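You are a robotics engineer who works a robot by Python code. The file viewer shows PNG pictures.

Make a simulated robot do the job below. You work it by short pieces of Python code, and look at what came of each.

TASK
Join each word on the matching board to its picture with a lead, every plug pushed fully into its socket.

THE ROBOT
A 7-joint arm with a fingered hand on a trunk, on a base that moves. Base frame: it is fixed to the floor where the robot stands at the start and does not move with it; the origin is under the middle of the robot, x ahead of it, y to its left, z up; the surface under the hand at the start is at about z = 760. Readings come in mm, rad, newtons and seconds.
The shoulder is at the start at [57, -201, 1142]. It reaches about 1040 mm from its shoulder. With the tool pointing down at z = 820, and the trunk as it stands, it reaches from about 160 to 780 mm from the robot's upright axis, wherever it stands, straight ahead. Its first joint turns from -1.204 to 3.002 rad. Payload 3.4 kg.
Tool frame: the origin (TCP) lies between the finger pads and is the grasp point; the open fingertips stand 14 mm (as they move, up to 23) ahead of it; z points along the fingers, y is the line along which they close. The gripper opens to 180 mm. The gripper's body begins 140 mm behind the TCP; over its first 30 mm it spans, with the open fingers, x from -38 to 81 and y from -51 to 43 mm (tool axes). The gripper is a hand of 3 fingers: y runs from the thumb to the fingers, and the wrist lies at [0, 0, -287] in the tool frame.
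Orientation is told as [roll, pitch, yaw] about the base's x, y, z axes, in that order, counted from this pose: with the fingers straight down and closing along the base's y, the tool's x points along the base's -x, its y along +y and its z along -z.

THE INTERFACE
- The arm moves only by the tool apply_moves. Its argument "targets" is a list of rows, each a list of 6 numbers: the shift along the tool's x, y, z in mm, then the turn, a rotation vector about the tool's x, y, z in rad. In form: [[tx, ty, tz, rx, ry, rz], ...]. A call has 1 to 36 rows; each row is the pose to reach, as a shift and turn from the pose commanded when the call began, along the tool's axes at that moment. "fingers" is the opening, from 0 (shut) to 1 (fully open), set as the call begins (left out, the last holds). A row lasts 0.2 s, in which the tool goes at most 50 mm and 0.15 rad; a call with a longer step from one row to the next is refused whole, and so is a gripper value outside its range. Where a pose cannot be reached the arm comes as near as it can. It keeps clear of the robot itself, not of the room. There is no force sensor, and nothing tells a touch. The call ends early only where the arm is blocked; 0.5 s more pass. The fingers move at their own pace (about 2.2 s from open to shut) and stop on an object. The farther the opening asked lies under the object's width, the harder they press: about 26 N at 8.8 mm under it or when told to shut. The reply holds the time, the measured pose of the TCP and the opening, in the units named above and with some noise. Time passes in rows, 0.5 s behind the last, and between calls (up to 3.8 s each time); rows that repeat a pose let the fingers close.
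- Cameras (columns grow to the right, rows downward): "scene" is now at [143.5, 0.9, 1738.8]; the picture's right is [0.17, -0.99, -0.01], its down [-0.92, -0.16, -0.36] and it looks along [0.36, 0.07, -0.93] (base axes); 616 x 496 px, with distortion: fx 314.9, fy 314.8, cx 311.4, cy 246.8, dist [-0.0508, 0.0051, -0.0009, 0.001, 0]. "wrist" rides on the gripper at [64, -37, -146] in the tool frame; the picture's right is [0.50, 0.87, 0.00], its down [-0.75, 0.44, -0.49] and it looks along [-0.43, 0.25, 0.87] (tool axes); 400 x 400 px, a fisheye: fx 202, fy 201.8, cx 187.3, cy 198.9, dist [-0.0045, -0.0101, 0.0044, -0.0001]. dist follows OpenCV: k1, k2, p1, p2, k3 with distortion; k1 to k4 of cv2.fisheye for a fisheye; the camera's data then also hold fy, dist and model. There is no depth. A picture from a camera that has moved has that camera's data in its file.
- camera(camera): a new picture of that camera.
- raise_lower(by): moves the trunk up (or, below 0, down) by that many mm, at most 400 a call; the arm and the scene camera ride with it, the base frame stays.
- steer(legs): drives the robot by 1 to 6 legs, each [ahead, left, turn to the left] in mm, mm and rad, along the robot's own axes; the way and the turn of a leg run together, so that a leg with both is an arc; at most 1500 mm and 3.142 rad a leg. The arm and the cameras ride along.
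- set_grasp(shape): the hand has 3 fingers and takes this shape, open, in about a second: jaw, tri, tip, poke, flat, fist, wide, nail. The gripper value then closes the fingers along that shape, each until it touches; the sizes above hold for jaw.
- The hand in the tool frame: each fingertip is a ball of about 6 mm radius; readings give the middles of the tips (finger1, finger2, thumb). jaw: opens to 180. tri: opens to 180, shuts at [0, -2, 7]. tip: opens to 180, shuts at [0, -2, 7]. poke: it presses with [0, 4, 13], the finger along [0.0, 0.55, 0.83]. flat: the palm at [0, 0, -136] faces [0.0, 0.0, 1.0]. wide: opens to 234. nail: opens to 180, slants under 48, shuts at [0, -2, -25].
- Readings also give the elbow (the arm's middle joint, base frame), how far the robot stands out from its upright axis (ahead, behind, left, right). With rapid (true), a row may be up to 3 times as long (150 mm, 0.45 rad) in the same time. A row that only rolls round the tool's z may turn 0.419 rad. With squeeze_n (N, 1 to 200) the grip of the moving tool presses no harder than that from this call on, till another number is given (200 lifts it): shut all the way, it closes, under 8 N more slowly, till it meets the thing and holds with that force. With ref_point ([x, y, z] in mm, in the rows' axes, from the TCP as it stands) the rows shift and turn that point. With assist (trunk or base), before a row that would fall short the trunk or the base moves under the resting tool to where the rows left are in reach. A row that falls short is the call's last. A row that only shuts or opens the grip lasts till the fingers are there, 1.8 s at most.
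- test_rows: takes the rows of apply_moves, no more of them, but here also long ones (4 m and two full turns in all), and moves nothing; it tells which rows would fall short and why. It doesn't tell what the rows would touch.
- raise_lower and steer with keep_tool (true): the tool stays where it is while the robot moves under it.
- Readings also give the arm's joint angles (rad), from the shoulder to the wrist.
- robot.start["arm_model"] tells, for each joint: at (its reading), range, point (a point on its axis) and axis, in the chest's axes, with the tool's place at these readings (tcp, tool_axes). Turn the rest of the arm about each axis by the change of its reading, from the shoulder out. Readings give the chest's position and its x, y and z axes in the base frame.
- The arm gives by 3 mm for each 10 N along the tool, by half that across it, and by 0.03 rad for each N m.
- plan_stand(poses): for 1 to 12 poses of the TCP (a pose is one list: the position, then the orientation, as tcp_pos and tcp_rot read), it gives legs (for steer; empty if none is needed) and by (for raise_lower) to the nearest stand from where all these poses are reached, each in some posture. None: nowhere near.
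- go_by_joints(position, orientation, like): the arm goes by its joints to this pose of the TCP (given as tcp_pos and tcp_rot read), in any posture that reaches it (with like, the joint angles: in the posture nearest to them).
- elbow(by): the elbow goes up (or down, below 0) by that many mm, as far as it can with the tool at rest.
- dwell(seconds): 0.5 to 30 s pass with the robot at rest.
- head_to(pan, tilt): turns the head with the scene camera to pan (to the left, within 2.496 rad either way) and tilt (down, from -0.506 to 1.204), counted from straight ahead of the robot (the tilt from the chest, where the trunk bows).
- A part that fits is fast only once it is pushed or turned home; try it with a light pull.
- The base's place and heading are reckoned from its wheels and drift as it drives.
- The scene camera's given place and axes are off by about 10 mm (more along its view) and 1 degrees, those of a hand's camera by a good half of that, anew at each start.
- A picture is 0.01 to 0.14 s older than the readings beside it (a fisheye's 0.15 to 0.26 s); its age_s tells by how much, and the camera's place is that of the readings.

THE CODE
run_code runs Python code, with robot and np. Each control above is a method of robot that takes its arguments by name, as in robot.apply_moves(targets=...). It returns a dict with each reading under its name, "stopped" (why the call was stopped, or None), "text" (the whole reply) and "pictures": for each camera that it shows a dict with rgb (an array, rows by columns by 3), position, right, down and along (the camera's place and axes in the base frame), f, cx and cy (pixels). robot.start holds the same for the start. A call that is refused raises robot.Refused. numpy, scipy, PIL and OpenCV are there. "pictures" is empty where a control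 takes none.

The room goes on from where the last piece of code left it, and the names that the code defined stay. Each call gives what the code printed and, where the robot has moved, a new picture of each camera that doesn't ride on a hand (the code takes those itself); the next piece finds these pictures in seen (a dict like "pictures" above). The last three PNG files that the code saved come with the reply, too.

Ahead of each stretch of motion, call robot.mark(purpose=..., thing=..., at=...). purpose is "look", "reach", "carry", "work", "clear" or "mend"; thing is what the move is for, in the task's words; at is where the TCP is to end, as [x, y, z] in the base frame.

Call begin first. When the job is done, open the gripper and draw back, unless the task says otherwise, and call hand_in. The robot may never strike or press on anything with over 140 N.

Request:
begin()

```text
The code runs in /workdir/runs/start0.
time: 0.0
tcp_pos: [363.9, -378.1, 1072.4]
tcp_rot: [-0.001, 0.002, 0.001]
grip_width: 180.0
shape: jaw
fingertips: [[82.9, 48.5, 7.4], [-82.3, 48.0, 7.7], [-0.2, -96.4, 7.4]]
joint angles: [0.372, 2.238, -0.103, 1.997, -0.909, 1.475, 1.841]
elbow: [31.0, -505.2, 1379.4]
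trunk travel left (down, up): [-250.0, 292.0]
robot x, y, heading: [0.4, 2.3, 0.001]
stands out: [456.0, 256.0, 239.0, 594.0]
chest position: [39.9, -5.6, 1143.7]
chest axes: [[0.9921, 0.0007, -0.1255], [0.0, 1.0, 0.0054], [0.1255, -0.0054, 0.9921]]
head pan, tilt: [0.169, 1.201]
at 0 s; pictures: scene
```

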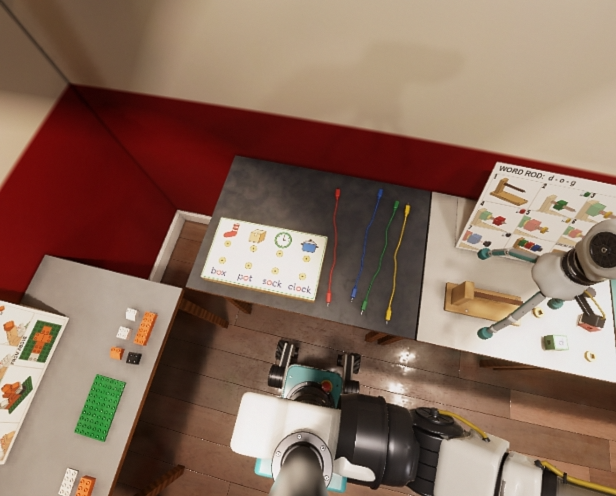

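```python
from PIL import Image
import cv2, json
s=robot.start
print({k:v for k,v in s.items() if k not in('pictures',)})
p=s['pictures']['scene']
print({k:v for k,v in p.items() if k!='rgb'})
im=Image.fromarray(p['rgb'])
im.crop((180,160,440,340)).resize((1300,900),Image.LANCZOS).save('a.png')
r=robot.camera(camera='wrist')
print({k:v for k,v in r['pictures']['wrist'].items() if k!='rgb'})
Image.fromarray(r['pictures']['wrist']['rgb']).resize((800,800),Image.LANCZOS).save('b.png')
```

```text
{'stopped': None, 'text': 'time: 0.0\ntcp_pos: [363.9, -378.1, 1072.4]\ntcp_rot: [-0.001, 0.002, 0.001]\ngrip_width: 180.0\nshape: jaw\nfingertips: [[82.9, 48.5, 7.4], [-82.3, 48.0, 7.7], [-0.2, -96.4, 7.4]]\njoint angles: [0.372, 2.238, -0.103, 1.997, -0.909, 1.475, 1.841]\nelbow: [31.0, -505.2, 1379.4]\ntrunk travel left (down, up): [-250.0, 292.0]\nrobot x, y, heading: [0.4, 2.3, 0.001]\nstands out: [456.0, 256.0, 239.0, 594.0]\nchest position: [39.9, -5.6, 1143.7]\nchest axes: [[0.9921, 0.0007, -0.1255], [0.0, 1.0, 0.0054], [0.1255, -0.0054, 0.9921]]\nhead pan, tilt: [0.169, 1.201]', 'time': 0.0, 'tcp_pos': [363.9, -378.1, 1072.4], 'tcp_rot': [-0.001, 0.002, 0.001], 'grip_width': 180.0, 'shape': 'jaw', 'fingertips': [[82.9, 48.5, 7.4], [-82.3, 48.0, 7.7], [-0.2, -96.4, 7.4]], 'joint angles': [0.372, 2.238, -0.103, 1.997, -0.909, 1.475, 1.841], 'elbow': [31.0, -505.2, 1379.4], 'trunk travel left (down, up)': [-250.0, 292.0], 'robot x, y, heading': [0.4, 2.3, 0.001], 'stands out': [456.0, 256.0, 239.0, 594.0], 'chest position': [39.9, -5.6, 1143.7], 'chest axes': [[0.9921, 0.0007, -0.1255], [0.0, 1.0, 0.0054], [0.1255, -0.0054, 0.9921]], 'head pan, tilt': [0.169, 1.201], 'arm_model': {'at': [0.37263, 2.23751, -0.1035, 1.99578, -0.91001, 1.47533, 1.84132], 'range': [[-1.15192, 2.96706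], [-0.40143, 2.56563], [-2.56563, 2.56563], [0.03491, 2.51327], [-2.86234, 2.86234], [-2.00713, 2.00713], [-3.00197, 3.00197]], 'point': [[17.6, -119.9, 1.0], [17.6, -194.8, 1.4], [-8.6, -285.1, 68.4], [-39.0, -498.0, 233.8], [76.6, -491.5, 257.3], [291.9, -363.5, 260.2], [298.8, -364.0, 205.6]], 'axis': [[-0.0007, -1.0, 0.0054], [-0.9307, -0.0013, -0.3658], [-0.2267, -0.7826, 0.5797], [-0.1894, 0.6193, 0.762], [0.9639, 0.2654, 0.0239], [-0.2642, 0.9635, -0.0433], [0.1263, -0.01, -0.9919]], 'slides': [False, False, False, False, False, False, False], 'tcp': [328.1, -366.4, -24.7], 'tool_axes': [[-0.992, -0.0003, -0.1263], [0.0009, 1.0, -0.0099], [0.1263, -0.01, -0.9919]]}}
{'position': array([1.4350e+02, 9.0000e-01, 1.7388e+03]), 'right': array([ 0.1686, -0.9857, -0.0057]), 'down': array([-0.9194, -0.1552, -0.3614]), 'along': array([ 0.3554,  0.0661, -0.9324]), 'f': 314.9, 'cx': 311.4, 'cy': 246.8, 'fy': 314.8, 'dist': array([-0.0508,  0.0051, -0.0009,  0.001 ,  0.    ]), 'model': 'radial', 'age_s': 0.038}
{'position': array([ 299.2, -415.7, 1218.6]), 'right': array([-0.5004,  0.8658,  0.0012]), 'down': array([0.7542, 0.4352, 0.4918]), 'along': array([ 0.4252,  0.247 , -0.8707]), 'f': 202.0, 'cx': 187.3, 'cy': 198.9, 'fy': 201.8, 'dist': array([-0.0045, -0.0101,  0.0044, -0.0001]), 'model': 'fisheye', 'age_s': 0.181}
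at 0 s; pictures: a.png, b.png
```

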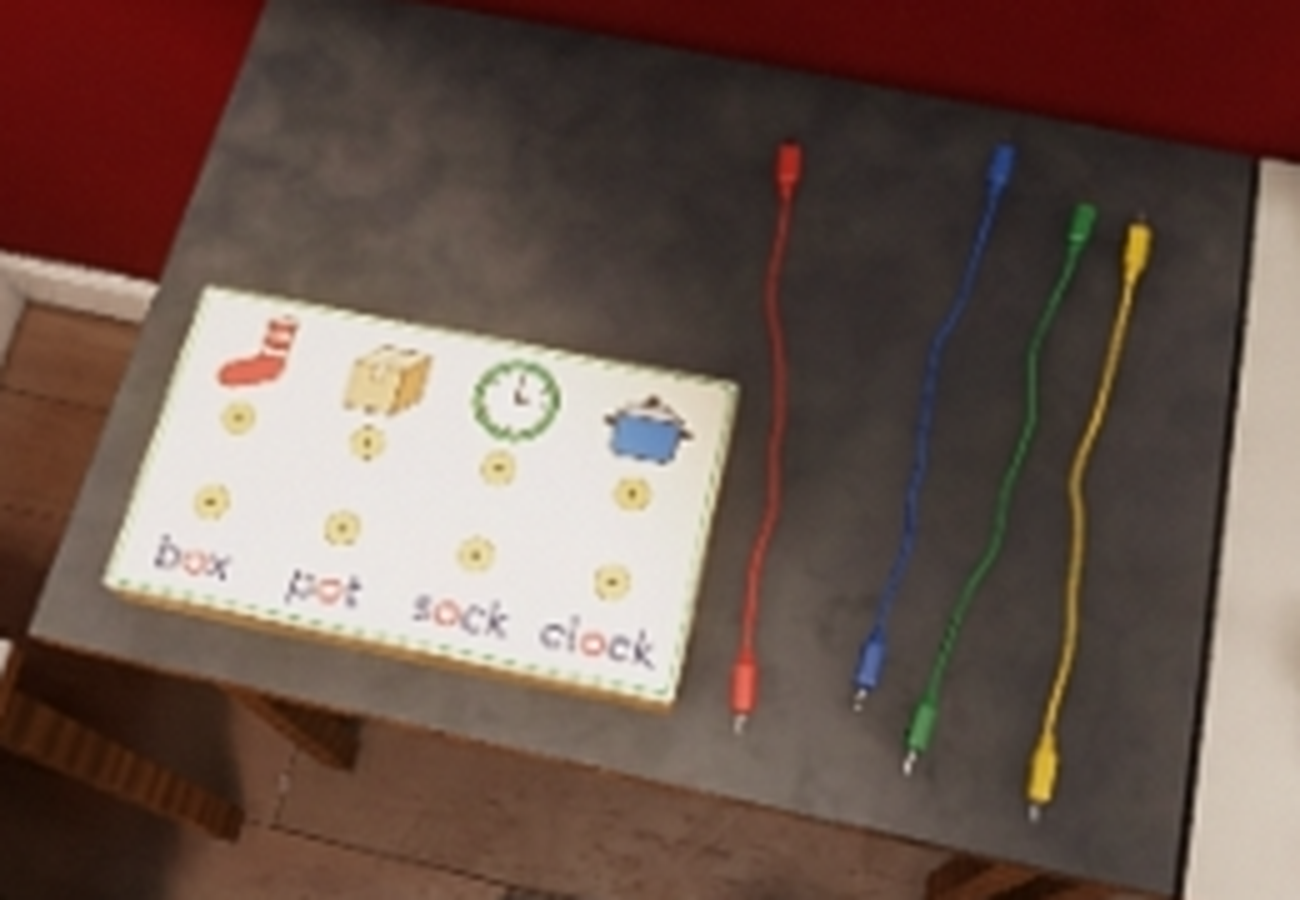

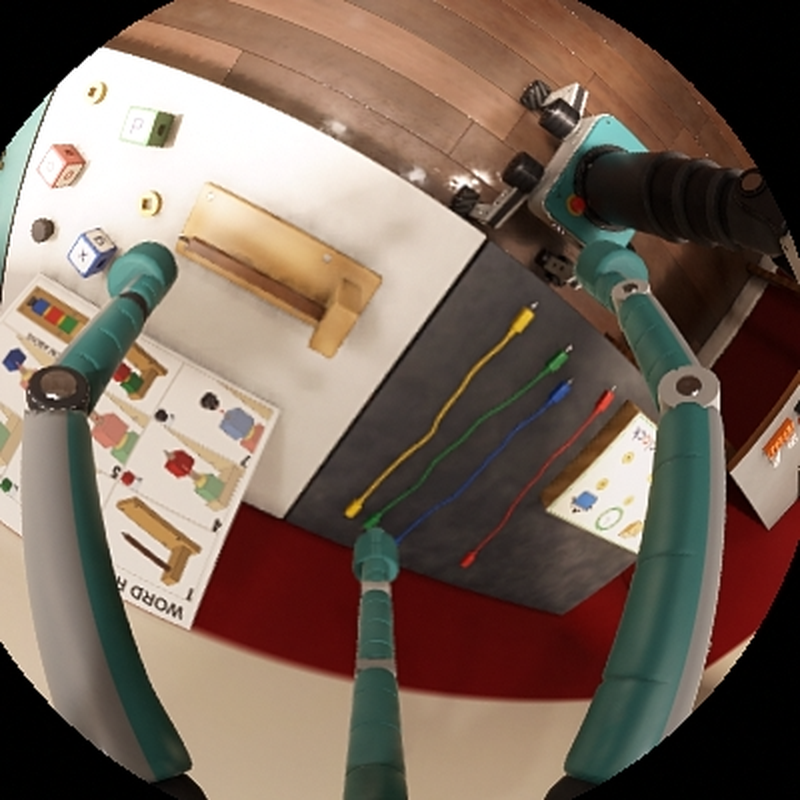

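```python
from scipy.spatial.transform import Rotation as Rot
np.set_printoptions(precision=3,suppress=True,linewidth=160)
def camR(p): return np.array([p['right'],p['down'],p['along']]).T
def Kmat(p): return np.array([[p['f'],0,p['cx']],[0,p['fy'],p['cy']],[0,0,1.]])
def ray(p,uv):
    uv=np.array(uv,float).reshape(-1,1,2)
    if p['model']=='fisheye':
        x=(uv[:,0,0]-p['cx'])/p['f']; y=(uv[:,0,1]-p['cy'])/p['fy']
        td=np.hypot(x,y); t=td.copy(); k=p['dist']
        for i in range(20):
            t=td/(1+k[0]*t**2+k[1]*t**4+k[2]*t**6+k[3]*t**8)
        d=np.c_[x/np.maximum(td,1e-9)*np.sin(t),y/np.maximum(td,1e-9)*np.sin(t),np.cos(t)]
    else:
        n=cv2.undistortPoints(uv,Kmat(p),np.array(p['dist'])).reshape(-1,2)
        d=np.c_[n,np.ones(len(n))]
    d=d@camR(p).T
    d/=np.linalg.norm(d,axis=1)[:,None]
    return d[0] if len(d)==1 else d
def proj(p,X):
    X=np.array(X,float).reshape(-1,3)
    c=(X-p['position'])@camR(p)
    if p['model']=='fisheye':
        r=np.hypot(c[:,0],c[:,1]); t=np.arctan2(r,c[:,2]); k=p['dist']
        td=t*(1+k[0]*t**2+k[1]*t**4+k[2]*t**6+k[3]*t**8)
        o=np.c_[p['cx']+p['f']*td*c[:,0]/r,p['cy']+p['fy']*td*c[:,1]/r]
    else:
        o=cv2.projectPoints(c,np.zeros(3),np.zeros(3),Kmat(p),np.array(p['dist']))[0].reshape(-1,2)
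    return o[0] if len(o)==1 else o
def onz(p,uv,z):
    d=np.atleast_2d(ray(p,uv)); o=p['position']+d*((z-p['position'][2])/d[:,2])[:,None]
    return o[0] if len(o)==1 else o
def tri(obs):
    A=np.zeros((3,3));b=np.zeros(3)
    for p,uv in obs:
        d=ray(p,uv);M=np.eye(3)-np.outer(d,d);A+=M;b+=M@p['position']
    X=np.linalg.solve(A,b)
    return X,[np.linalg.norm(np.cross(X-p['position'],ray(p,uv))) for p,uv in obs]
S0=s['pictures']['scene'];W0=r['pictures']['wrist']
def sc(x,y): return (180+(x+.5)/5-.5,160+(y+.5)/5-.5)
def wc(x,y): return ((x+.5)/2-.5,(y+.5)/2-.5)
for n,a,b in [('yn',(1043,775),(523,321)),('gn',(921,727),(560,360)),('bn',(870,667),(560,393)),('rn',(743,687),(604,403)),('yf',(1137,247),(355,508)),('rf',(790,165),(470,557)),('corner fr',(738,383),(545,512)),('corner nr',(673,706),(641,412)),('sock pot',(632,494),(611,484)),('sock clock',(612,581),(628,458))]:
    print(n,*tri([(S0,sc(*a)),(W0,wc(*b))]),onz(S0,sc(*a),765))
for a in [(30,633),(1175,895),(1258,160),(205,288),(104,585),(238,417),(367,442),(498,467),(632,494),(211,501),(342,527),(476,554),(612,581)]:
    print(a,onz(S0,sc(*a),760),onz(S0,sc(*a),795))
print(robot.start['arm_model'].keys())
print([x for x in dir(robot) if not x.startswith('_')])
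```

```text
yn [ 331.513 -195.608  786.353] [np.float64(2.0779187483562964), np.float64(2.077918748356308)] [ 333.592 -200.278  765.   ]
gn [ 346.086 -120.063  787.226] [np.float64(0.011785285120490244), np.float64(0.011785285120456783)] [ 350.805 -122.89   765.   ]
bn [380.396 -85.218 784.098] [np.float64(1.8305133903497035), np.float64(1.830513390349707)] [383.215 -87.018 765.   ]
rn [355.586  -9.867 782.732] [np.float64(2.063221557941378), np.float64(2.063221557941384)] [357.376 -10.247 765.   ]
yf [ 690.43  -226.864  790.236] [np.float64(4.079623516466518), np.float64(4.079623516466609)] [ 709.488 -234.967  765.   ]
rf [715.623  14.629 782.357] [np.float64(7.005841594392256), np.float64(7.005841594392224)] [734.02   12.941 765.   ]
corner fr [539.335  22.86  815.483] [np.float64(0.16736428257051825), np.float64(0.16736428257050157)] [561.168  24.037 765.   ]
corner nr [329.583  29.552 814.478] [np.float64(1.2348460517016877), np.float64(1.2348460517017703)] [338.225  30.934 765.   ]
sock pot [445.82   75.317 828.072] [np.float64(4.307119746091676), np.float64(4.307119746091679)] [471.616  80.491 765.   ]
sock clock [397.493  78.749 813.254] [np.float64(0.5798724777296205), np.float64(0.5798724777296826)] [411.367  82.839 765.   ]
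(30, 633) [314.976 446.621 760.   ] [308.844 430.683 795.   ]
(1175, 895) [ 275.424 -286.517  760.   ] [ 270.707 -276.239  795.   ]
(1258, 160) [ 798.096 -318.631  760.   ] [ 774.689 -307.205  795.   ]
(205, 288) [572.885 401.015 760.   ] [557.531 386.708 795.   ]
(104, 585) [354.161 408.234 760.   ] [346.629 393.668 795.   ]
(238, 417) [482.83  352.383 760.   ] [470.696 339.815 795.   ]
(367, 442) [479.849 261.915 760.   ] [467.822 252.581 795.   ]
(498, 467) [477.097 171.781 760.   ] [465.169 165.67  795.   ]
(632, 494) [473.301  80.899 760.   ] [461.508  78.039 795.   ]
(211, 501) [421.843 354.384 760.   ] [411.89  341.744 795.   ]
(342, 527) [419.    264.191 760.   ] [409.148 254.776 795.   ]
(476, 554) [415.784 173.601 760.   ] [406.047 167.425 795.   ]
(612, 581) [412.743  83.26  760.   ] [403.115  80.315 795.   ]
dict_keys(['at', 'range', 'point', 'axis', 'slides', 'tcp', 'tool_axes'])
['Refused', 'start']
at 0 s; pictures: none, as the robot has not moved
```

```python
def grab(cam,n=1):
    ps=[robot.camera(camera=cam)['pictures'][cam] for i in range(n)]
    p=dict(ps[-1]); p['rgb']=np.mean([q['rgb'].astype(float) for q in ps],0).round().astype(np.uint8)
    for k in('position','right','down','along'): p[k]=np.mean([q[k] for q in ps],0)
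    return p
def show(p,box,k,name,pts=None,col=(255,0,255)):
    x0,y0,x1,y1=[int(v) for v in box]
    im=np.array(Image.fromarray(p['rgb']).crop((x0,y0,x1,y1)).resize(((x1-x0)*k,(y1-y0)*k),Image.BICUBIC))
    if pts is not None:
        for u,v in np.atleast_2d(pts):
            cv2.drawMarker(im,(int(round((u-x0+.5)*k-.5)),int(round((v-y0+.5)*k-.5))),col,cv2.MARKER_CROSS,10,1)
    if name: Image.fromarray(im).save(name)
    return im
R0=np.diag([-1.,1,-1])
def Rof(rpy): return Rot.from_euler('xyz',rpy).as_matrix()@R0
def rpyof(R): return Rot.from_matrix(R@R0.T).as_euler('xyz')
S0=grab('scene',6);W0=grab('wrist',6)
T=np.array(s['tcp_pos']);R=Rof(s['tcp_rot'])
tips=T+np.array(s['fingertips'])@R.T
show(S0,(456,200,616,360),6,'a.png',proj(S0,tips))
show(W0,(0,100,400,400),3,'b.png',proj(W0,tips))
show(S0,(310,175,430,335),7,'c.png')
```

```text
at 0 s; pictures: a.png, b.png, c.png
```

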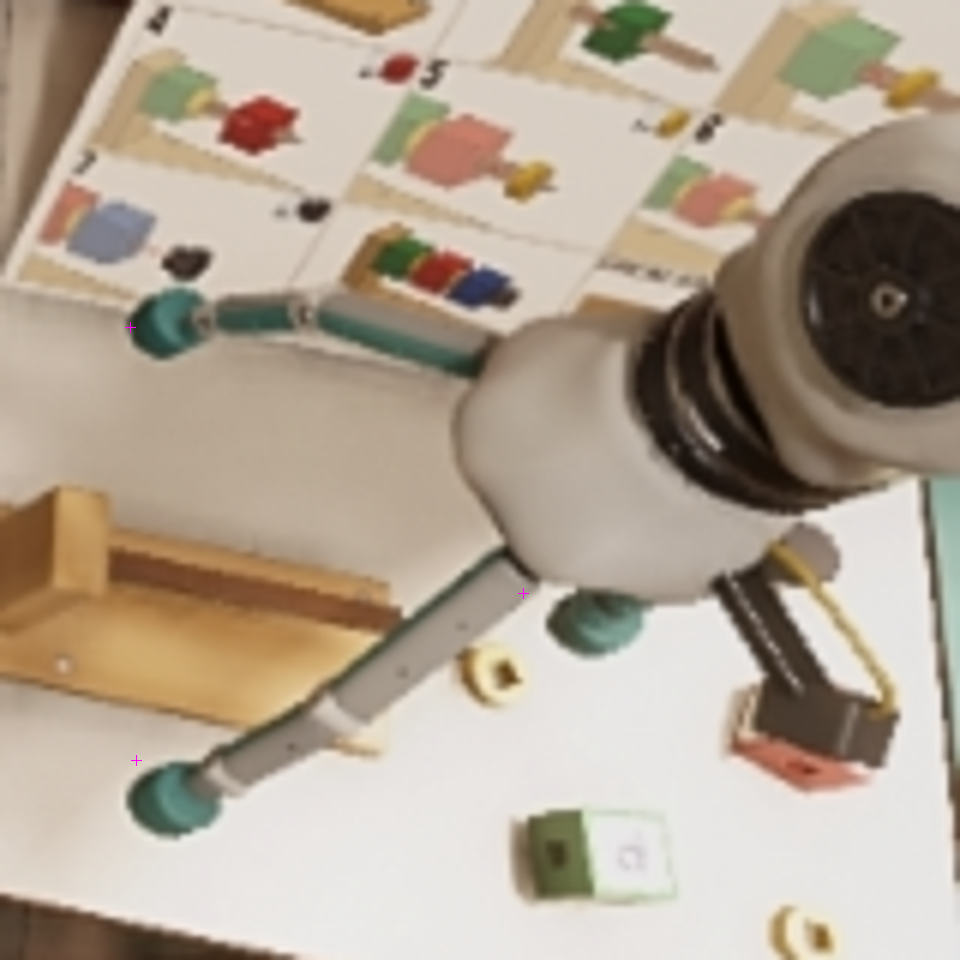

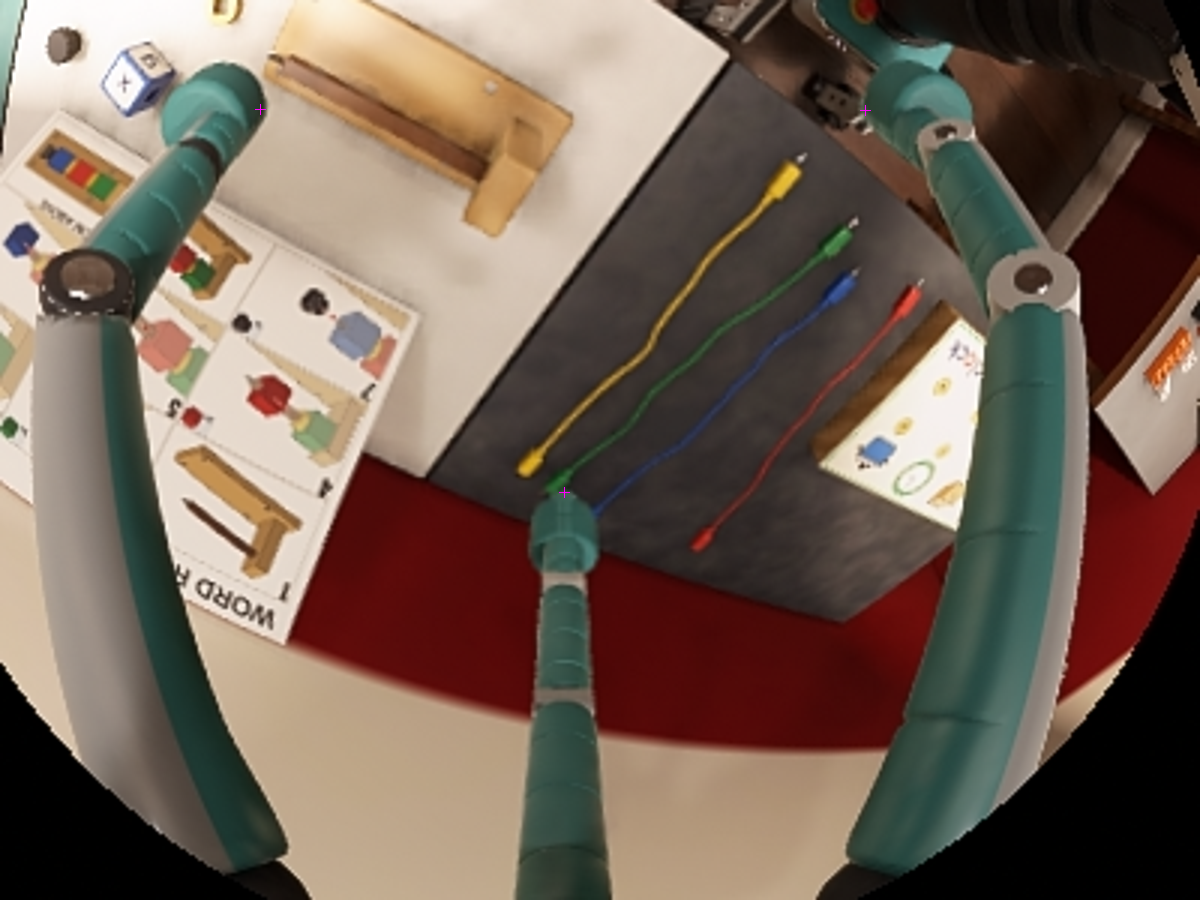

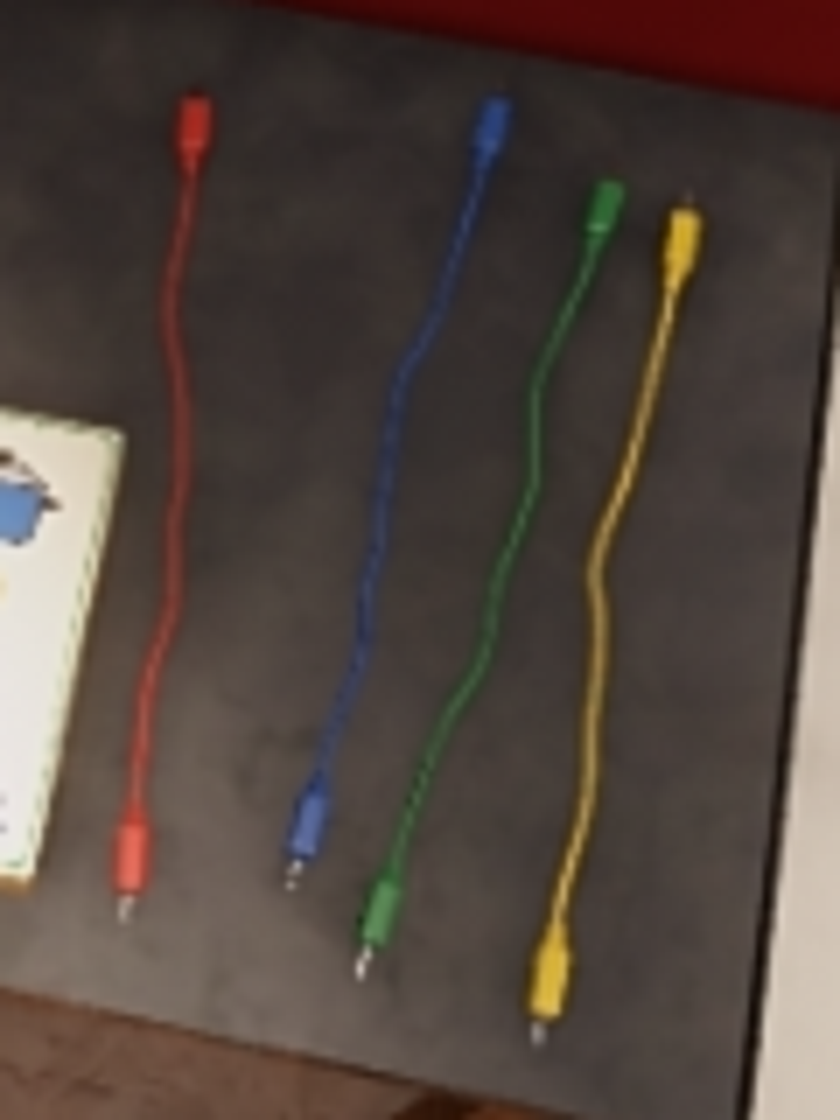

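```python
from scipy.spatial.transform import Slerp
from scipy.optimize import least_squares
from scipy.interpolate import CubicSpline
def unit(v): v=np.array(v,float); return v/np.linalg.norm(v)
Z=np.array([0,0,1.])
CD={'f1':np.array([.866,.5,0]),'f2':np.array([-.866,.5,0]),'th':np.array([0,-1.,0])}
def Rgrasp(a,th,C,n=Z):
    a=unit(a);n=unit(n-a*(a@n));t=np.radians(th)
    z=np.cos(t)*a-np.sin(t)*n;u=np.sin(t)*a+np.cos(t)*n
    c=unit(CD[C]);ez=np.array([0,0,1.])
    return np.array([u,np.cross(z,u),z]).T@np.array([c,np.cross(ez,c),ez])
class St: pass
st=St();st.T=np.array(s['tcp_pos']);st.R=Rof([0,0,0]);st.last=s
def rows_of(poses,T=None,R=None):
    T=st.T if T is None else T;R=st.R if R is None else R
    return [list(map(float,np.r_[R.T@(p-T),Rot.from_matrix(R.T@q).as_rotvec()])) for p,q in poses]
def path(wps,v=40,w=0.12,T=None,R=None,ease=True,nmin=1):
    # smooth path through waypoints (pos,R)
    P=[st.T if T is None else T]+[np.array(p,float) for p,q in wps];Q=[st.R if R is None else R]+[q for p,q in wps]
    c=[0]
    for i in range(len(P)-1):
        c.append(c[-1]+max(np.linalg.norm(P[i+1]-P[i])/v,np.linalg.norm(Rot.from_matrix(Q[i].T@Q[i+1]).as_rotvec())/w,1e-3))
    c=np.array(c)
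    from scipy.interpolate import PchipInterpolator
    fp=PchipInterpolator(c,np.array(P)) if len(P)>2 else (lambda t:P[0]+np.outer(t/c[-1],P[1]-P[0]))
    fr=Slerp(c,Rot.from_matrix(np.array(Q)))
    n=max(nmin,int(np.ceil(c[-1]))+(1 if ease and c[-1]>2 else 0))
    while True:
        wt=np.ones(n)
        if ease and n>2: wt[0]=wt[-1]=.5
        t=np.minimum(np.cumsum(wt)/wt.sum()*c[-1],c[-1])
        ps=np.vstack([P[0],fp(t)]);qs=[Q[0]]+list(fr(t).as_matrix())
        if np.linalg.norm(np.diff(ps,axis=0),axis=1).max()<49 and max(np.linalg.norm(Rot.from_matrix(qs[i].T@qs[i+1]).as_rotvec()) for i in range(n))<.147: break
        n+=1
    return list(zip(ps[1:],qs[1:]))
def rep(r):
    T=np.array(r['tcp_pos']);R=Rof(r['tcp_rot'])
    print('t',r['time'],'stopped',r['stopped'],'tcp',T,'err(base)',T-st.T,'rot err',Rot.from_matrix(R@st.R.T).as_rotvec(),'grip',r['grip_width'])
    print('  tips',r['fingertips'],'q',r['joint angles'],'elbow',r['elbow'])
def run(poses,**k):
    r=robot.apply_moves(targets=rows_of(poses),**k)
    st.T,st.R=np.array(poses[-1][0]),poses[-1][1];st.last=r
    rep(r)
    if r['stopped']: print(r['text'])
    return r
def test(poses):
    r=robot.test_rows(targets=rows_of(poses));print(r['text']);return r
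def sc7(x,y): return (310+(x+.5)/7-.5,175+(y+.5)/7-.5)
pf=onz(S0,sc7(128,890),767);pb=onz(S0,sc7(134,820),767);print(pf,pb,unit(pf-pb))
Rg=Rgrasp([-1,0,0],42,'f1');print(Rg,rpyof(Rg))
G=np.array([362,-10,770.])
pre=G-Rg[:,2]*110+Z*20
ps=path([(pre,Rg)]);print(len(ps),pre)
test(ps)
test([(pre,Rg),(G,Rg)])
```

```text
[342.089 -11.404 767.   ] [373.833  -9.291 767.   ] [-0.998 -0.066  0.   ]
[[-0.579 -0.335 -0.743]
 [-0.5    0.866  0.   ]
 [ 0.644  0.372 -0.669]] [0.507 0.699 0.712]
12 [443.746 -10.    863.604]
would fall short: row 9, 10, 11, 12 (row 9: joint 1, 2 at its end (1 is at the shoulder); short by 6.0 mm and 0.017 rad; another posture of the arm reaches the last pose; with assist the robot looks for a place from which the rows are in reach)
fingertips at the last pose, as now bent (base frame): [[373.0, -9.0, 932.0], [469.0, 74.0, 825.0], [469.0, -92.0, 825.0]]
would fall short: row 1, 2 (row 1: joint 1, 2 at its end (1 is at the shoulder); short by 101.0 mm and 0.227 rad; another posture of the arm reaches the last pose; with assist the robot looks for a place from which the rows are in reach)
fingertips at the last pose, as now bent (base frame): [[291.0, -9.0, 838.0], [387.0, 74.0, 731.0], [388.0, -92.0, 731.0]]
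at 0 s; pictures: scene
```

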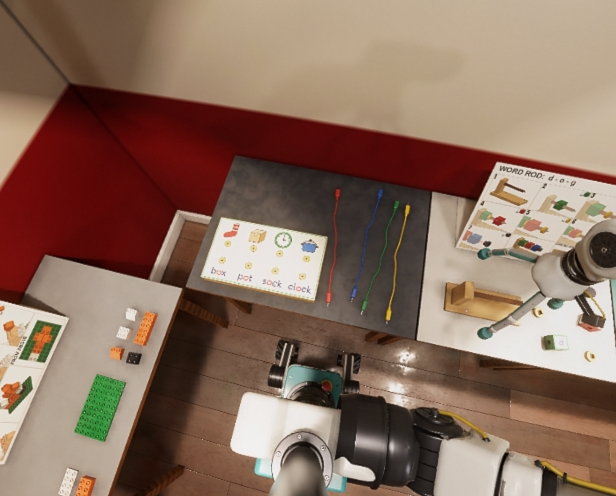

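```python
am=s['arm_model'];q_at=np.array(am['at']);rng=np.array(am['range']);PT=np.array(am['point']);AX=np.array([unit(a) for a in am['axis']])
def orth(M): u,_,v=np.linalg.svd(M);return u@v
def chest(r): return np.array(r['chest position']),orth(np.array(r['chest axes']).T)
TA=orth(np.array(am['tool_axes']).T)
def fk(q,ch=None,allp=False):
    cp,cR=ch or chest(st.last)
    R=np.eye(3);t=np.zeros(3);pts=[];axs=[]
    for i in range(7):
        pts.append(R@PT[i]+t);axs.append(R@AX[i])
        Ri=Rot.from_rotvec(AX[i]*(q[i]-q_at[i])).as_matrix()
        t=R@(PT[i]-Ri@PT[i])+t;R=R@Ri
    T=cR@(R@np.array(am['tcp'])+t)+cp;Ro=cR@R@TA
    if allp: return T,Ro,np.array(pts)@cR.T+cp,np.array(axs)@cR.T
    return T,Ro
print(fk(s['joint angles'],allp=True))
def ik(T,R,q0,ch=None,it=60,center=0.0):
    q=np.array(q0,float)
    for k in range(it):
        t,r_,pts,axs=fk(q,ch,True)
        e=np.r_[(T-t)/300,Rot.from_matrix(R@r_.T).as_rotvec()]
        J=np.vstack([np.cross(axs,t-pts).T/300,axs.T])
        Ji=J.T@np.linalg.inv(J@J.T+1e-3*np.eye(6))
        dq=Ji@e
        if center and k<it-10:
            m=(q-rng.mean(1))/((rng[:,1]-rng[:,0])/2)
            dq+=(np.eye(7)-Ji@J)@(-center*m**5)
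        dq*=min(1,.3/np.abs(dq).max())
        q=np.clip(q+dq,rng[:,0],rng[:,1])
        if not center and np.linalg.norm(e)<1e-4:break
    return q,np.linalg.norm(e)
def sols(T,R,ch=None,n=40):
    rs=np.random.RandomState(0);out=[]
    for i in range(n):
        q,e=ik(T,R,rs.uniform(rng[:,0],rng[:,1]),ch,it=90,center=.3)
        if e<2e-3 and all(np.abs(q-o).max()>.3 for o in out): out.append(q)
    return out
def marg(q): return np.minimum(q-rng[:,0],rng[:,1]-q).min()
for nm,T,R in [('near red',G,Rg),('near yel',[335,-200,770],Rg),('W1',[405,340,830],Rgrasp([0,0,-1],20,'f1',np.array([-1.,0,0]))),('P3',[463,165,830],Rgrasp([0,0,-1],20,'f1',np.array([-1.,0,0]))),('far',[615,125,770],Rgrasp([.7,-.7,0],42,'th')),('P2',[463,251,830],Rgrasp([0,0,-1],20,'th',unit([.7,-.7,0])))]:
    print(nm)
    for q in sols(np.array(T,float),R): print('  ',q,round(marg(q),2),fk(q,allp=True)[2][3])
```

```text
(array([ 361.99 , -371.029, 1075.857]), array([[-1.   , -0.002, -0.   ],
       [-0.002,  1.   , -0.004],
       [ 0.   , -0.004, -1.   ]]), array([[  57.487, -125.491, 1141.833],
       [  57.538, -200.393, 1141.824],
       [  39.987, -291.035, 1211.146],
       [  30.665, -504.752, 1378.016],
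       [ 148.301, -498.159, 1386.737],
       [ 362.099, -369.8  , 1363.059],
       [ 362.041, -369.979, 1308.023]]), array([[-0.   , -1.   ,  0.   ],
       [-0.969,  0.   , -0.245],
       [-0.152, -0.786,  0.6  ],
       [-0.092,  0.615,  0.783],
       [ 0.959,  0.267, -0.097],
       [-0.269,  0.963, -0.004],
       [-0.   , -0.004, -1.   ]]))
near red
   [ 1.485  0.411 -1.649  1.707  2.165 -1.666 -0.791] 0.34 [ 414.614 -324.72  1063.363]
   [ 1.532  0.375 -1.915  1.374 -0.951  1.638  1.957] 0.37 [ 420.024 -313.362 1071.411]
near yel
   [ 1.565  0.84  -1.775  1.937  2.123 -1.714 -1.005] 0.29 [ 334.517 -466.042 1098.992]
   [ 1.549  0.815 -1.925  1.59  -1.108  1.731  1.776] 0.28 [ 338.58  -459.963 1089.293]
W1
P3
   [ 1.725  0.029 -1.65   1.739 -1.9    1.541  2.775] 0.23 [ 443.032 -179.677 1150.847]
   [ 1.816  0.043 -1.833  2.109  1.234 -1.462  0.021] 0.4 [ 441.518 -186.119 1180.202]
far
   [ 0.82  -0.381 -1.159  1.126 -0.335 -2.003 -1.393] 0.0 [289.33  -30.076 884.158]
   [ 1.577 -0.278 -2.028  1.383  1.043 -1.821 -0.612] 0.12 [ 415.593  -67.262 1085.353]
   [ 1.643 -0.339 -1.944  1.018 -2.114  1.728  2.191] 0.06 [ 409.441  -44.213 1112.003]
P2
   [ 1.644 -0.014 -1.674  1.208 -1.256  1.317  1.951] 0.39 [ 441.232 -163.181 1119.242]
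   [ 1.59   0.018 -1.526  1.607  1.713 -1.368 -0.791] 0.42 [ 440.913 -175.461 1102.864]
at 0 s; pictures: none, as the robot has not moved
```

```python
show(S0,(140,260,480,496),4,'a.png')
for a in [(184,288),(108,495),(47,255)]: print(a,onz(S0,a,760))
for a in [(227,324),(249,311),(367,340),(481,365),(283,342),(348,354),(275,385),(352,392),(182,467)]: print(a,onz(S0,a,0),onz(S0,a,60))
for a in [(233,420),(247,393),(232,445)]: print(a,onz(S0,a,1200))
key=[]
for y,x in [(-10,358),(-87,383),(-123,351),(-200,334)]: key.append((np.array([x,y,770.]),Rg))
for x,y in [(405,340),(463,338),(405,253),(463,165)]: key.append((np.array([x,y,830.]),Rgrasp([0,0,-1],25,'f1',np.array([-1.,0,0]))))
for x,y in [(615,125),(680,100),(620,-20),(640,-100)]: key.append((np.array([x,y,770.]),Rgrasp([.7,-.7,0],42,'th')))
for x,y in [(463,251),(405,166),(463,78),(405,80)]: key.append((np.array([x,y,830.]),Rgrasp([0,0,-1],25,'th',unit([.5,-.85,0]))))
cp0,cR0=chest(s)
def chat(bx,by,h,dz=0):
    Rz=Rot.from_rotvec([0,0,h]).as_matrix();return Rz@cp0+[bx,by,dz],Rz@cR0
import time
t0=time.time()
for b in [(0,130,0,0),(0,130,.3,0),(-50,100,.5,0),(0,0,.5,0),(0,130,.3,100),(0,130,.5,100),(0,130,.5,0),(-80,130,.3,0),(0,130,.3,-100)]:
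    ch=chat(*b);o=[]
    for T,R in key:
        q,e=ik(T,R,[1.4,.5,-1.7,1.4,-1.0,1.5,1.5],ch,it=70,center=.3);o.append(marg(q) if e<3e-3 else -1)
    print(b,np.round(o,2),time.time()-t0)
```

```text
(184, 288) [308.367 449.964 760.   ]
(108, 495) [-276.786  487.34   760.   ]
(47, 255) [334.186 964.11  760.   ]
(227, 324) [284.116 502.145   0.   ] [279.264 484.849  60.   ]
(249, 311) [374.087 399.811   0.   ] [366.13  386.046  60.   ]
(367, 340) [ 329.439 -258.241    0.   ] [ 323.023 -249.299   60.   ]
(481, 365) [ 297.2   -865.886    0.   ] [ 291.896 -835.976   60.   ]
(283, 342) [244.21  181.805   0.   ] [240.735 175.562  60.   ]
(348, 354) [ 241.734 -167.51     0.   ] [ 238.345 -161.699   60.   ]
(275, 385) [ 27.512 180.175   0.   ] [ 31.515 173.989  60.   ]
(352, 392) [  61.202 -211.852    0.   ] [  64.042 -204.51    60.   ]
(182, 467) [-416.554  546.543    0.   ] [-397.228  527.714   60.   ]
(233, 420) [  46.549  110.053 1200.   ]
(247, 393) [  88.194   97.609 1200.   ]
(232, 445) [  12.802  103.261 1200.   ]
(0, 130, 0, 0) [0.3  0.22 0.22 0.16 0.05 0.19 0.04 0.24 0.32 0.4  0.35 0.4  0.79 0.62 0.69 0.56] 1.0441043376922607
(0, 130, 0.3, 0) [ 0.33  0.23  0.22  0.18 -1.    0.04 -1.    0.12  0.26  0.33  0.24  0.29  0.7   0.43  0.56  0.38] 1.8494055271148682
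(-50, 100, 0.5, 0) [ 0.32  0.23  0.25  0.28 -1.    0.09 -1.    0.17  0.26  0.33  0.23  0.29  0.76  0.48  0.61  0.43] 2.489199638366699
(0, 0, 0.5, 0) [ 0.47  0.37  0.38  0.37 -1.    0.02 -1.   -1.    0.25  0.29  0.2   0.19  0.55  0.44  0.52  0.35] 3.0839672088623047
(0, 130, 0.3, 100) [0.42 0.35 0.36 0.35 0.03 0.13 0.06 0.24 0.3  0.4  0.31 0.28 0.78 0.51 0.64 0.47] 3.9083125591278076
(0, 130, 0.5, 100) [ 0.49  0.43  0.48  0.54 -1.    0.08  0.01  0.16  0.25  0.34  0.26  0.23  0.65  0.4   0.54  0.37] 4.577619552612305
(0, 130, 0.5, 0) [ 0.36  0.28  0.34  0.5  -1.   -1.   -1.    0.06  0.2   0.26  0.16  0.24  0.57  0.31  0.45  0.28] 5.151343584060669
(-80, 130, 0.3, 0) [0.25 0.17 0.17 0.12 0.1  0.24 0.11 0.34 0.35 0.44 0.36 0.42 0.75 0.67 0.66 0.63] 5.7239227294921875
(0, 130, 0.3, -100) [ 0.22  0.1   0.06 -1.   -1.    0.04 -1.    0.09  0.26  0.29  0.2   0.21  0.69  0.41  0.55  0.37] 6.327913284301758
at 0 s; pictures: a.png
```

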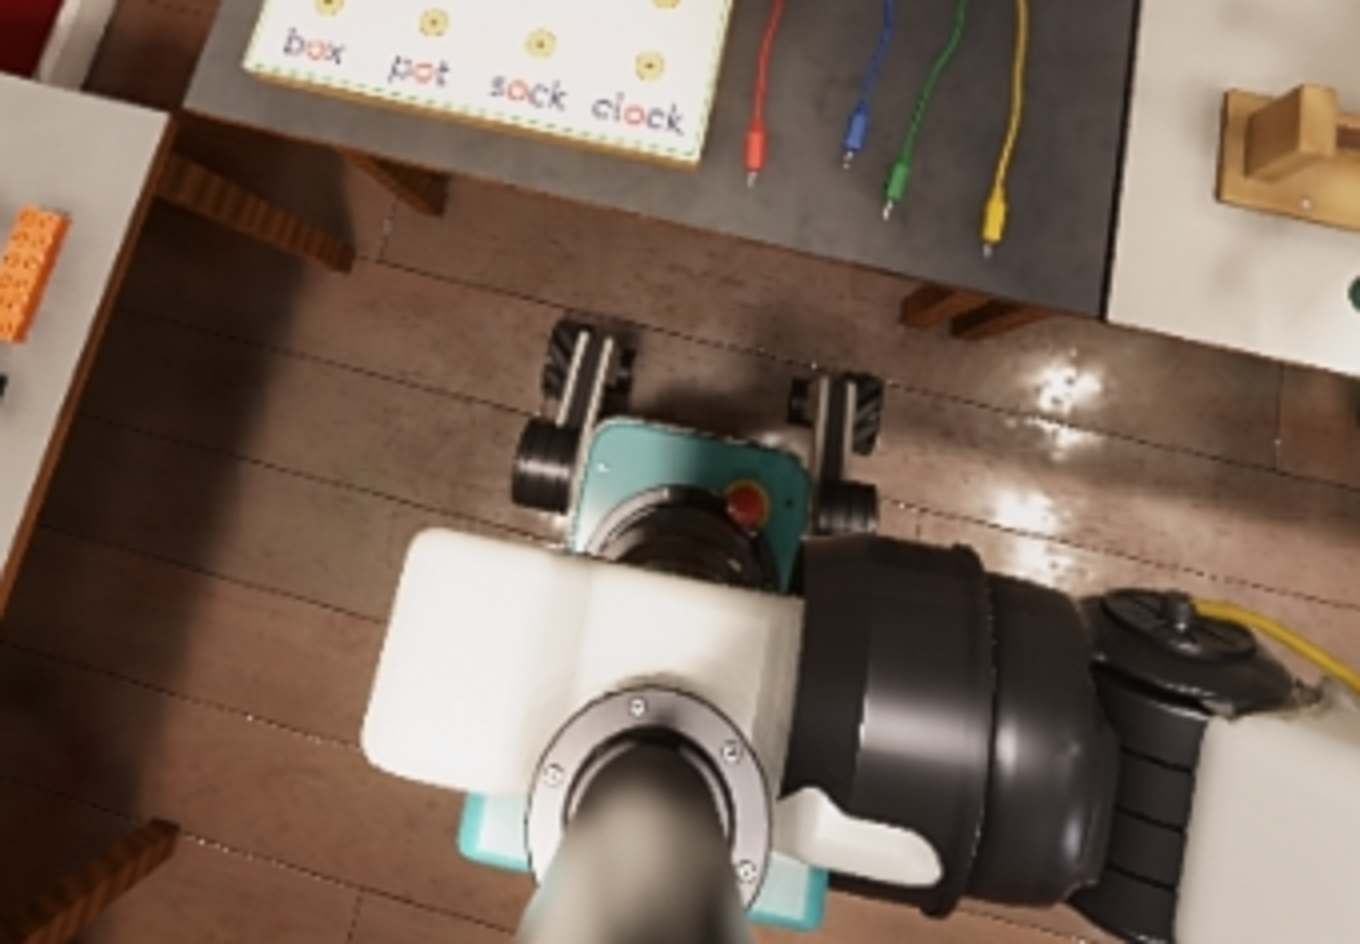

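```python
for b in [(0,170,0,0),(0,170,0,80),(-30,170,.2,80),(-30,170,.2,0),(0,170,0,150)]:
    ch=chat(*b);o=[];qs=[]
    for T,R in key:
        q,e=ik(T,R,[1.4,.5,-1.7,1.7,2.0,-1.5,-.8],ch,it=70,center=.3);o.append(marg(q) if e<3e-3 else -1);qs.append(q)
    print(b,np.round(o,2))
    if b in[(0,170,0,80)]:
        for q in qs: print('    ',q,fk(q,ch,True)[2][3])
```

```text
(0, 170, 0, 0) [0.29 0.21 0.21 0.15 0.27 0.37 0.05 0.01 0.26 0.27 0.19 0.23 0.47 0.21 0.37 0.18]
(0, 170, 0, 80) [0.33 0.27 0.28 0.24 0.34 0.42 0.13 0.1  0.21 0.24 0.19 0.29 0.52 0.26 0.41 0.23]
     [ 1.404  0.712 -1.758  1.74   2.004 -1.677 -1.081] [ 354.685 -257.92  1126.669]
     [ 1.439  0.788 -1.799  1.637  1.988 -1.736 -1.258] [ 339.628 -281.295 1140.621]
     [ 1.423  0.906 -1.8    1.741  1.948 -1.732 -1.269] [ 307.877 -314.093 1144.581]
     [ 1.413  1.04  -1.807  1.734  1.885 -1.769 -1.402] [ 268.429 -346.48  1152.985]
     [ 1.637 -0.058 -1.994  2.173  0.951 -1.562  0.248] [ 438.631   20.952 1186.503]
     [ 1.591  0.017 -1.94   2.068  0.923 -1.537  0.072] [ 439.548   -6.933 1170.513]
     [ 1.616  0.171 -2.045  2.379  0.828 -1.595  0.23 ] [ 439.255  -67.915 1177.113]
     [ 1.428  0.525 -1.889  2.411  0.674 -1.623 -0.128] [ 390.883 -196.849 1120.383]
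     [ 1.435  0.145 -2.073  1.712  0.733 -1.801 -0.57 ] [ 425.475  -58.317 1107.992]
     [ 1.293  0.204 -1.86   1.523  0.531 -1.763 -0.844] [ 406.522  -78.427 1063.651]
     [ 1.194  0.549 -1.807  1.877  0.352 -1.82  -0.861] [ 356.035 -204.728 1049.702]
     [ 1.033  0.706 -1.583  1.859  0.207 -1.714 -1.068] [ 304.678 -255.785 1028.84 ]
     [ 1.343  0.523 -1.483  1.989  1.53  -1.267 -0.694] [ 386.398 -195.089 1104.161]
     [ 1.281  0.786 -1.464  2.253  1.501 -1.264 -0.695] [ 328.608 -280.062 1106.464]
     [ 1.301  0.915 -1.408  2.099  1.649 -1.306 -0.987] [ 299.325 -316.136 1126.882]
     [ 1.245  0.995 -1.406  2.285  1.58  -1.277 -0.883] [ 272.292 -336.092 1124.078]
(-30, 170, 0.2, 80) [0.34 0.27 0.28 0.24 0.29 0.39 0.09 0.06 0.2  0.25 0.2  0.32 0.48 0.22 0.39 0.2 ]
(-30, 170, 0.2, 0) [ 0.27  0.2   0.18  0.12  0.21  0.31  0.   -1.    0.23  0.24  0.16  0.24  0.43  0.17  0.34  0.15]
(0, 170, 0, 150) [0.36 0.31 0.32 0.3  0.37 0.41 0.26 0.23 0.18 0.31 0.27 0.4  0.61 0.35 0.5  0.32]
at 0 s; pictures: none, as the robot has not moved
```

```python
robot.mark(purpose='reach',thing='red lead',at=[364,-208,1192])
r=robot.steer(legs=[[0,170,0]]);print(r['text'])
S1=grab('scene',5);W1=grab('wrist',5)
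r=robot.raise_lower(by=120);print(r['text'])
st.last=r;st.T=np.array(r['tcp_pos']);st.R=Rof(r['tcp_rot'])
S2=grab('scene',5);W2=grab('wrist',5)
show(W1,(0,0,400,400),2,'a.png');show(S1,(200,150,500,380),4,'b.png')
```

```text
time: 1.3
tcp_pos: [363.3, -201.5, 1073.4]
tcp_rot: [-0.003, 0.001, -0.004]
grip_width: 180.0
shape: jaw
fingertips: [[82.9, 48.5, 7.4], [-82.3, 48.0, 7.7], [-0.2, -96.4, 7.4]]
joint angles: [0.384, 2.225, -0.12, 1.988, -0.918, 1.48, 1.829]
elbow: [24.6, -337.5, 1378.0]
trunk travel left (down, up): [-250.0, 292.0]
robot x, y, heading: [5.0, 173.1, -0.001]
stands out: [456.0, 265.0, 256.0, 583.0]
chest position: [40.7, 178.6, 1143.8]
chest axes: [[0.9921, -0.0039, -0.1255], [0.0033, 1.0, -0.0049], [0.1256, 0.0044, 0.9921]]
head pan, tilt: [0.169, 1.201]
time: 3.4
tcp_pos: [363.5, -209.4, 1190.1]
tcp_rot: [0.004, 0.001, -0.004]
grip_width: 180.0
shape: jaw
fingertips: [[82.9, 48.5, 7.4], [-82.3, 48.0, 7.7], [-0.2, -96.4, 7.4]]
joint angles: [0.162, 2.36, -0.131, 1.937, -0.815, 1.36, 1.742]
elbow: [21.3, -304.2, 1534.8]
trunk travel left (down, up): [-370.0, 172.0]
robot x, y, heading: [4.9, 173.1, -0.001]
stands out: [456.0, 261.0, 255.0, 561.0]
chest position: [11.0, 166.8, 1263.0]
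chest axes: [[0.9996, -0.0032, -0.0278], [0.0033, 1.0, 0.0053], [0.0278, -0.0054, 0.9996]]
head pan, tilt: [0.169, 1.201]
at 3 s; pictures: scene, a.png, b.png
```

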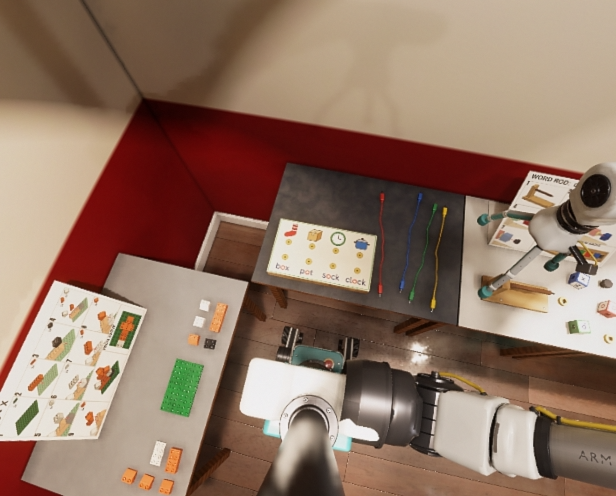

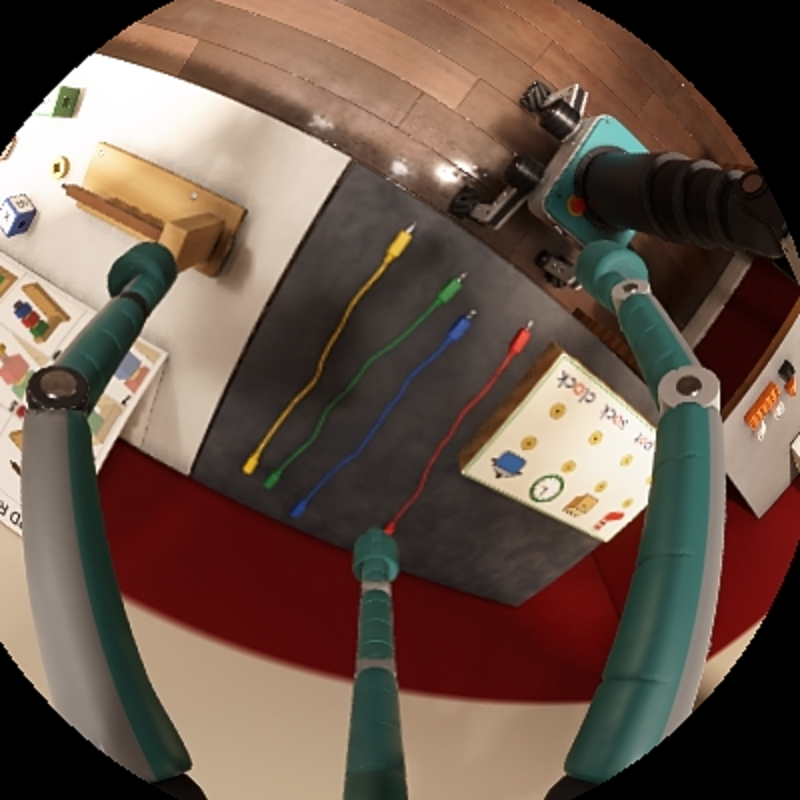

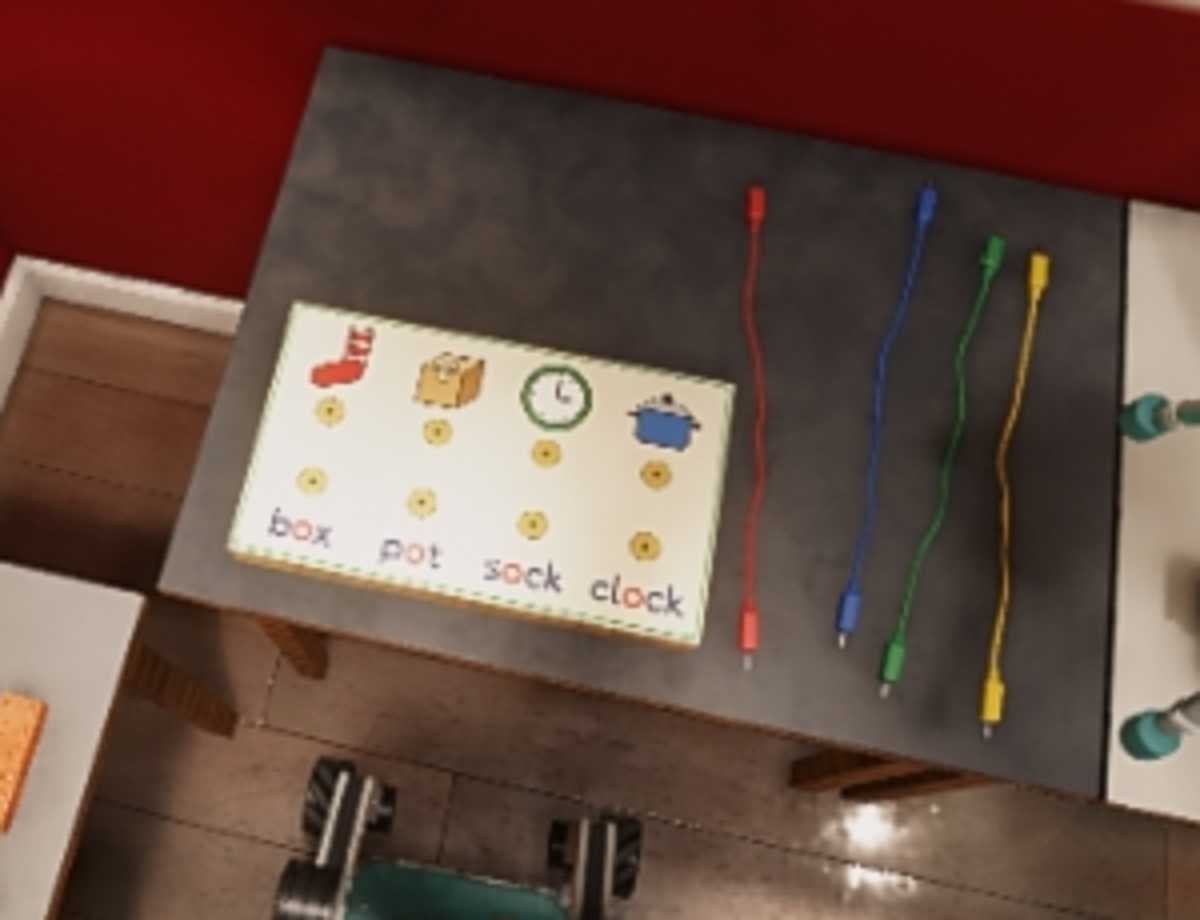

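```python
names=['P1','P2','P3','P4','W1','W2','W3','W4']
def sock_px(p,X,rad=15,dbg=False):
    # centroid of the gold ring, rectified onto the board plane
    X=np.array(X,float)
    for it in range(4):
        g=np.arange(-rad,rad+.1,.5);xx,yy=np.meshgrid(g,g)
        uv=proj(p,np.c_[X[0]+xx.ravel(),X[1]+yy.ravel(),np.full(xx.size,X[2])]).astype(np.float32)
        im=cv2.remap(p['rgb'].astype(np.float32),uv[:,0].reshape(xx.shape),uv[:,1].reshape(xx.shape),cv2.INTER_CUBIC)
        y=(im[...,1]-im[...,2])/(im[...,1]+1)
        rr=np.hypot(xx,yy);bg=np.median(y[(rr>rad-2)&(rr<rad)]);fg=np.percentile(y[rr<rad],80)
        w=np.clip((y-bg)/(fg-bg+1e-6)*2-.5,0,1)*(rr<rad)
        if it>0: w[rr<5]=1
        X[:2]+=[(w*xx).sum()/w.sum(),(w*yy).sum()/w.sum()]
    return (proj(p,X),im,np.sqrt(w.sum()*.25/np.pi)) if dbg else proj(p,X)
def s1(x,y): return (200+(x+.5)/4-.5,150+(y+.5)/4-.5)
init={'S0':(S0,[sc(*a) for a in[(238,417),(367,442),(498,467),(632,494),(211,501),(342,527),(476,554),(612,581)]]),
'S1':(S1,[s1(*a) for a in[(329,411),(437,431),(546,453),(656,473),(312,481),(421,502),(533,524),(645,546)]]),
'S2':(S2,[(289,242),(312,246.5),(335.5,251),(359,255.5),(286,256.5),(309,261),(333,265.5),(357,270)]),
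'W1':(W1,[wc(*a) for a in[(626,503),(601,486),(568,466),(529,443),(649,479),(626,460),(595,437),(558,411)]])}
obs=[];tiles=[]
for k,(p,l) in init.items():
    row=[]
    for n,uv in zip(names,l):
        u,im,rr=sock_px(p,onz(p,uv,797),dbg=True);obs.append((k,n,u));row.append(im);
    tiles.append(np.hstack(row));print(k,rr)
Image.fromarray(np.vstack(tiles).clip(0,255).astype(np.uint8)).resize((976,488)).save('a.png')
show(W2,(100,80,400,340),4,'b.png')
for n in names: print(n,*tri([(init[k][0],u) for k,m,u in obs if m==n and k[0]=='S']),tri([(init[k][0],u) for k,m,u in obs if m==n])[0])
```

```text
S0 10.69341
S1 10.826093
S2 10.432873
W1 10.743717
P1 [463.394 332.447 814.285] [np.float64(0.28203582588306064), np.float64(1.0874991180162359), np.float64(1.0277917696393675)] [460.97  331.457 818.893]
P2 [460.29  247.077 815.138] [np.float64(0.5134782124951314), np.float64(1.1844350299966884), np.float64(1.2123816943931014)] [458.372 246.568 819.312]
P3 [456.46  161.351 817.607] [np.float64(0.7225472272408231), np.float64(0.9784307549381085), np.float64(1.1386296137653977)] [455.145 161.271 820.303]
P4 [454.278  75.873 815.318] [np.float64(0.6368792277043813), np.float64(1.312610655848156), np.float64(1.3126814256166133)] [451.862  76.249 821.981]
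W1 [406.522 335.221 811.196] [np.float64(0.4660444810085242), np.float64(1.2955331208143759), np.float64(1.1526179285331966)] [402.532 332.881 821.929]
W2 [401.976 249.035 815.825] [np.float64(0.4301206156111137), np.float64(0.9868559337117324), np.float64(0.9747595953681102)] [400.854 248.644 818.874]
W3 [398.826 163.52  816.886] [np.float64(0.8223176624134146), np.float64(1.0469369322508917), np.float64(0.926555785310399)] [398.081 163.428 819.559]
W4 [395.787  78.305 816.937] [np.float64(0.5070524523459775), np.float64(1.161297393921543), np.float64(1.319639984771229)] [394.964  78.529 820.904]
at 3 s; pictures: a.png, b.png
```

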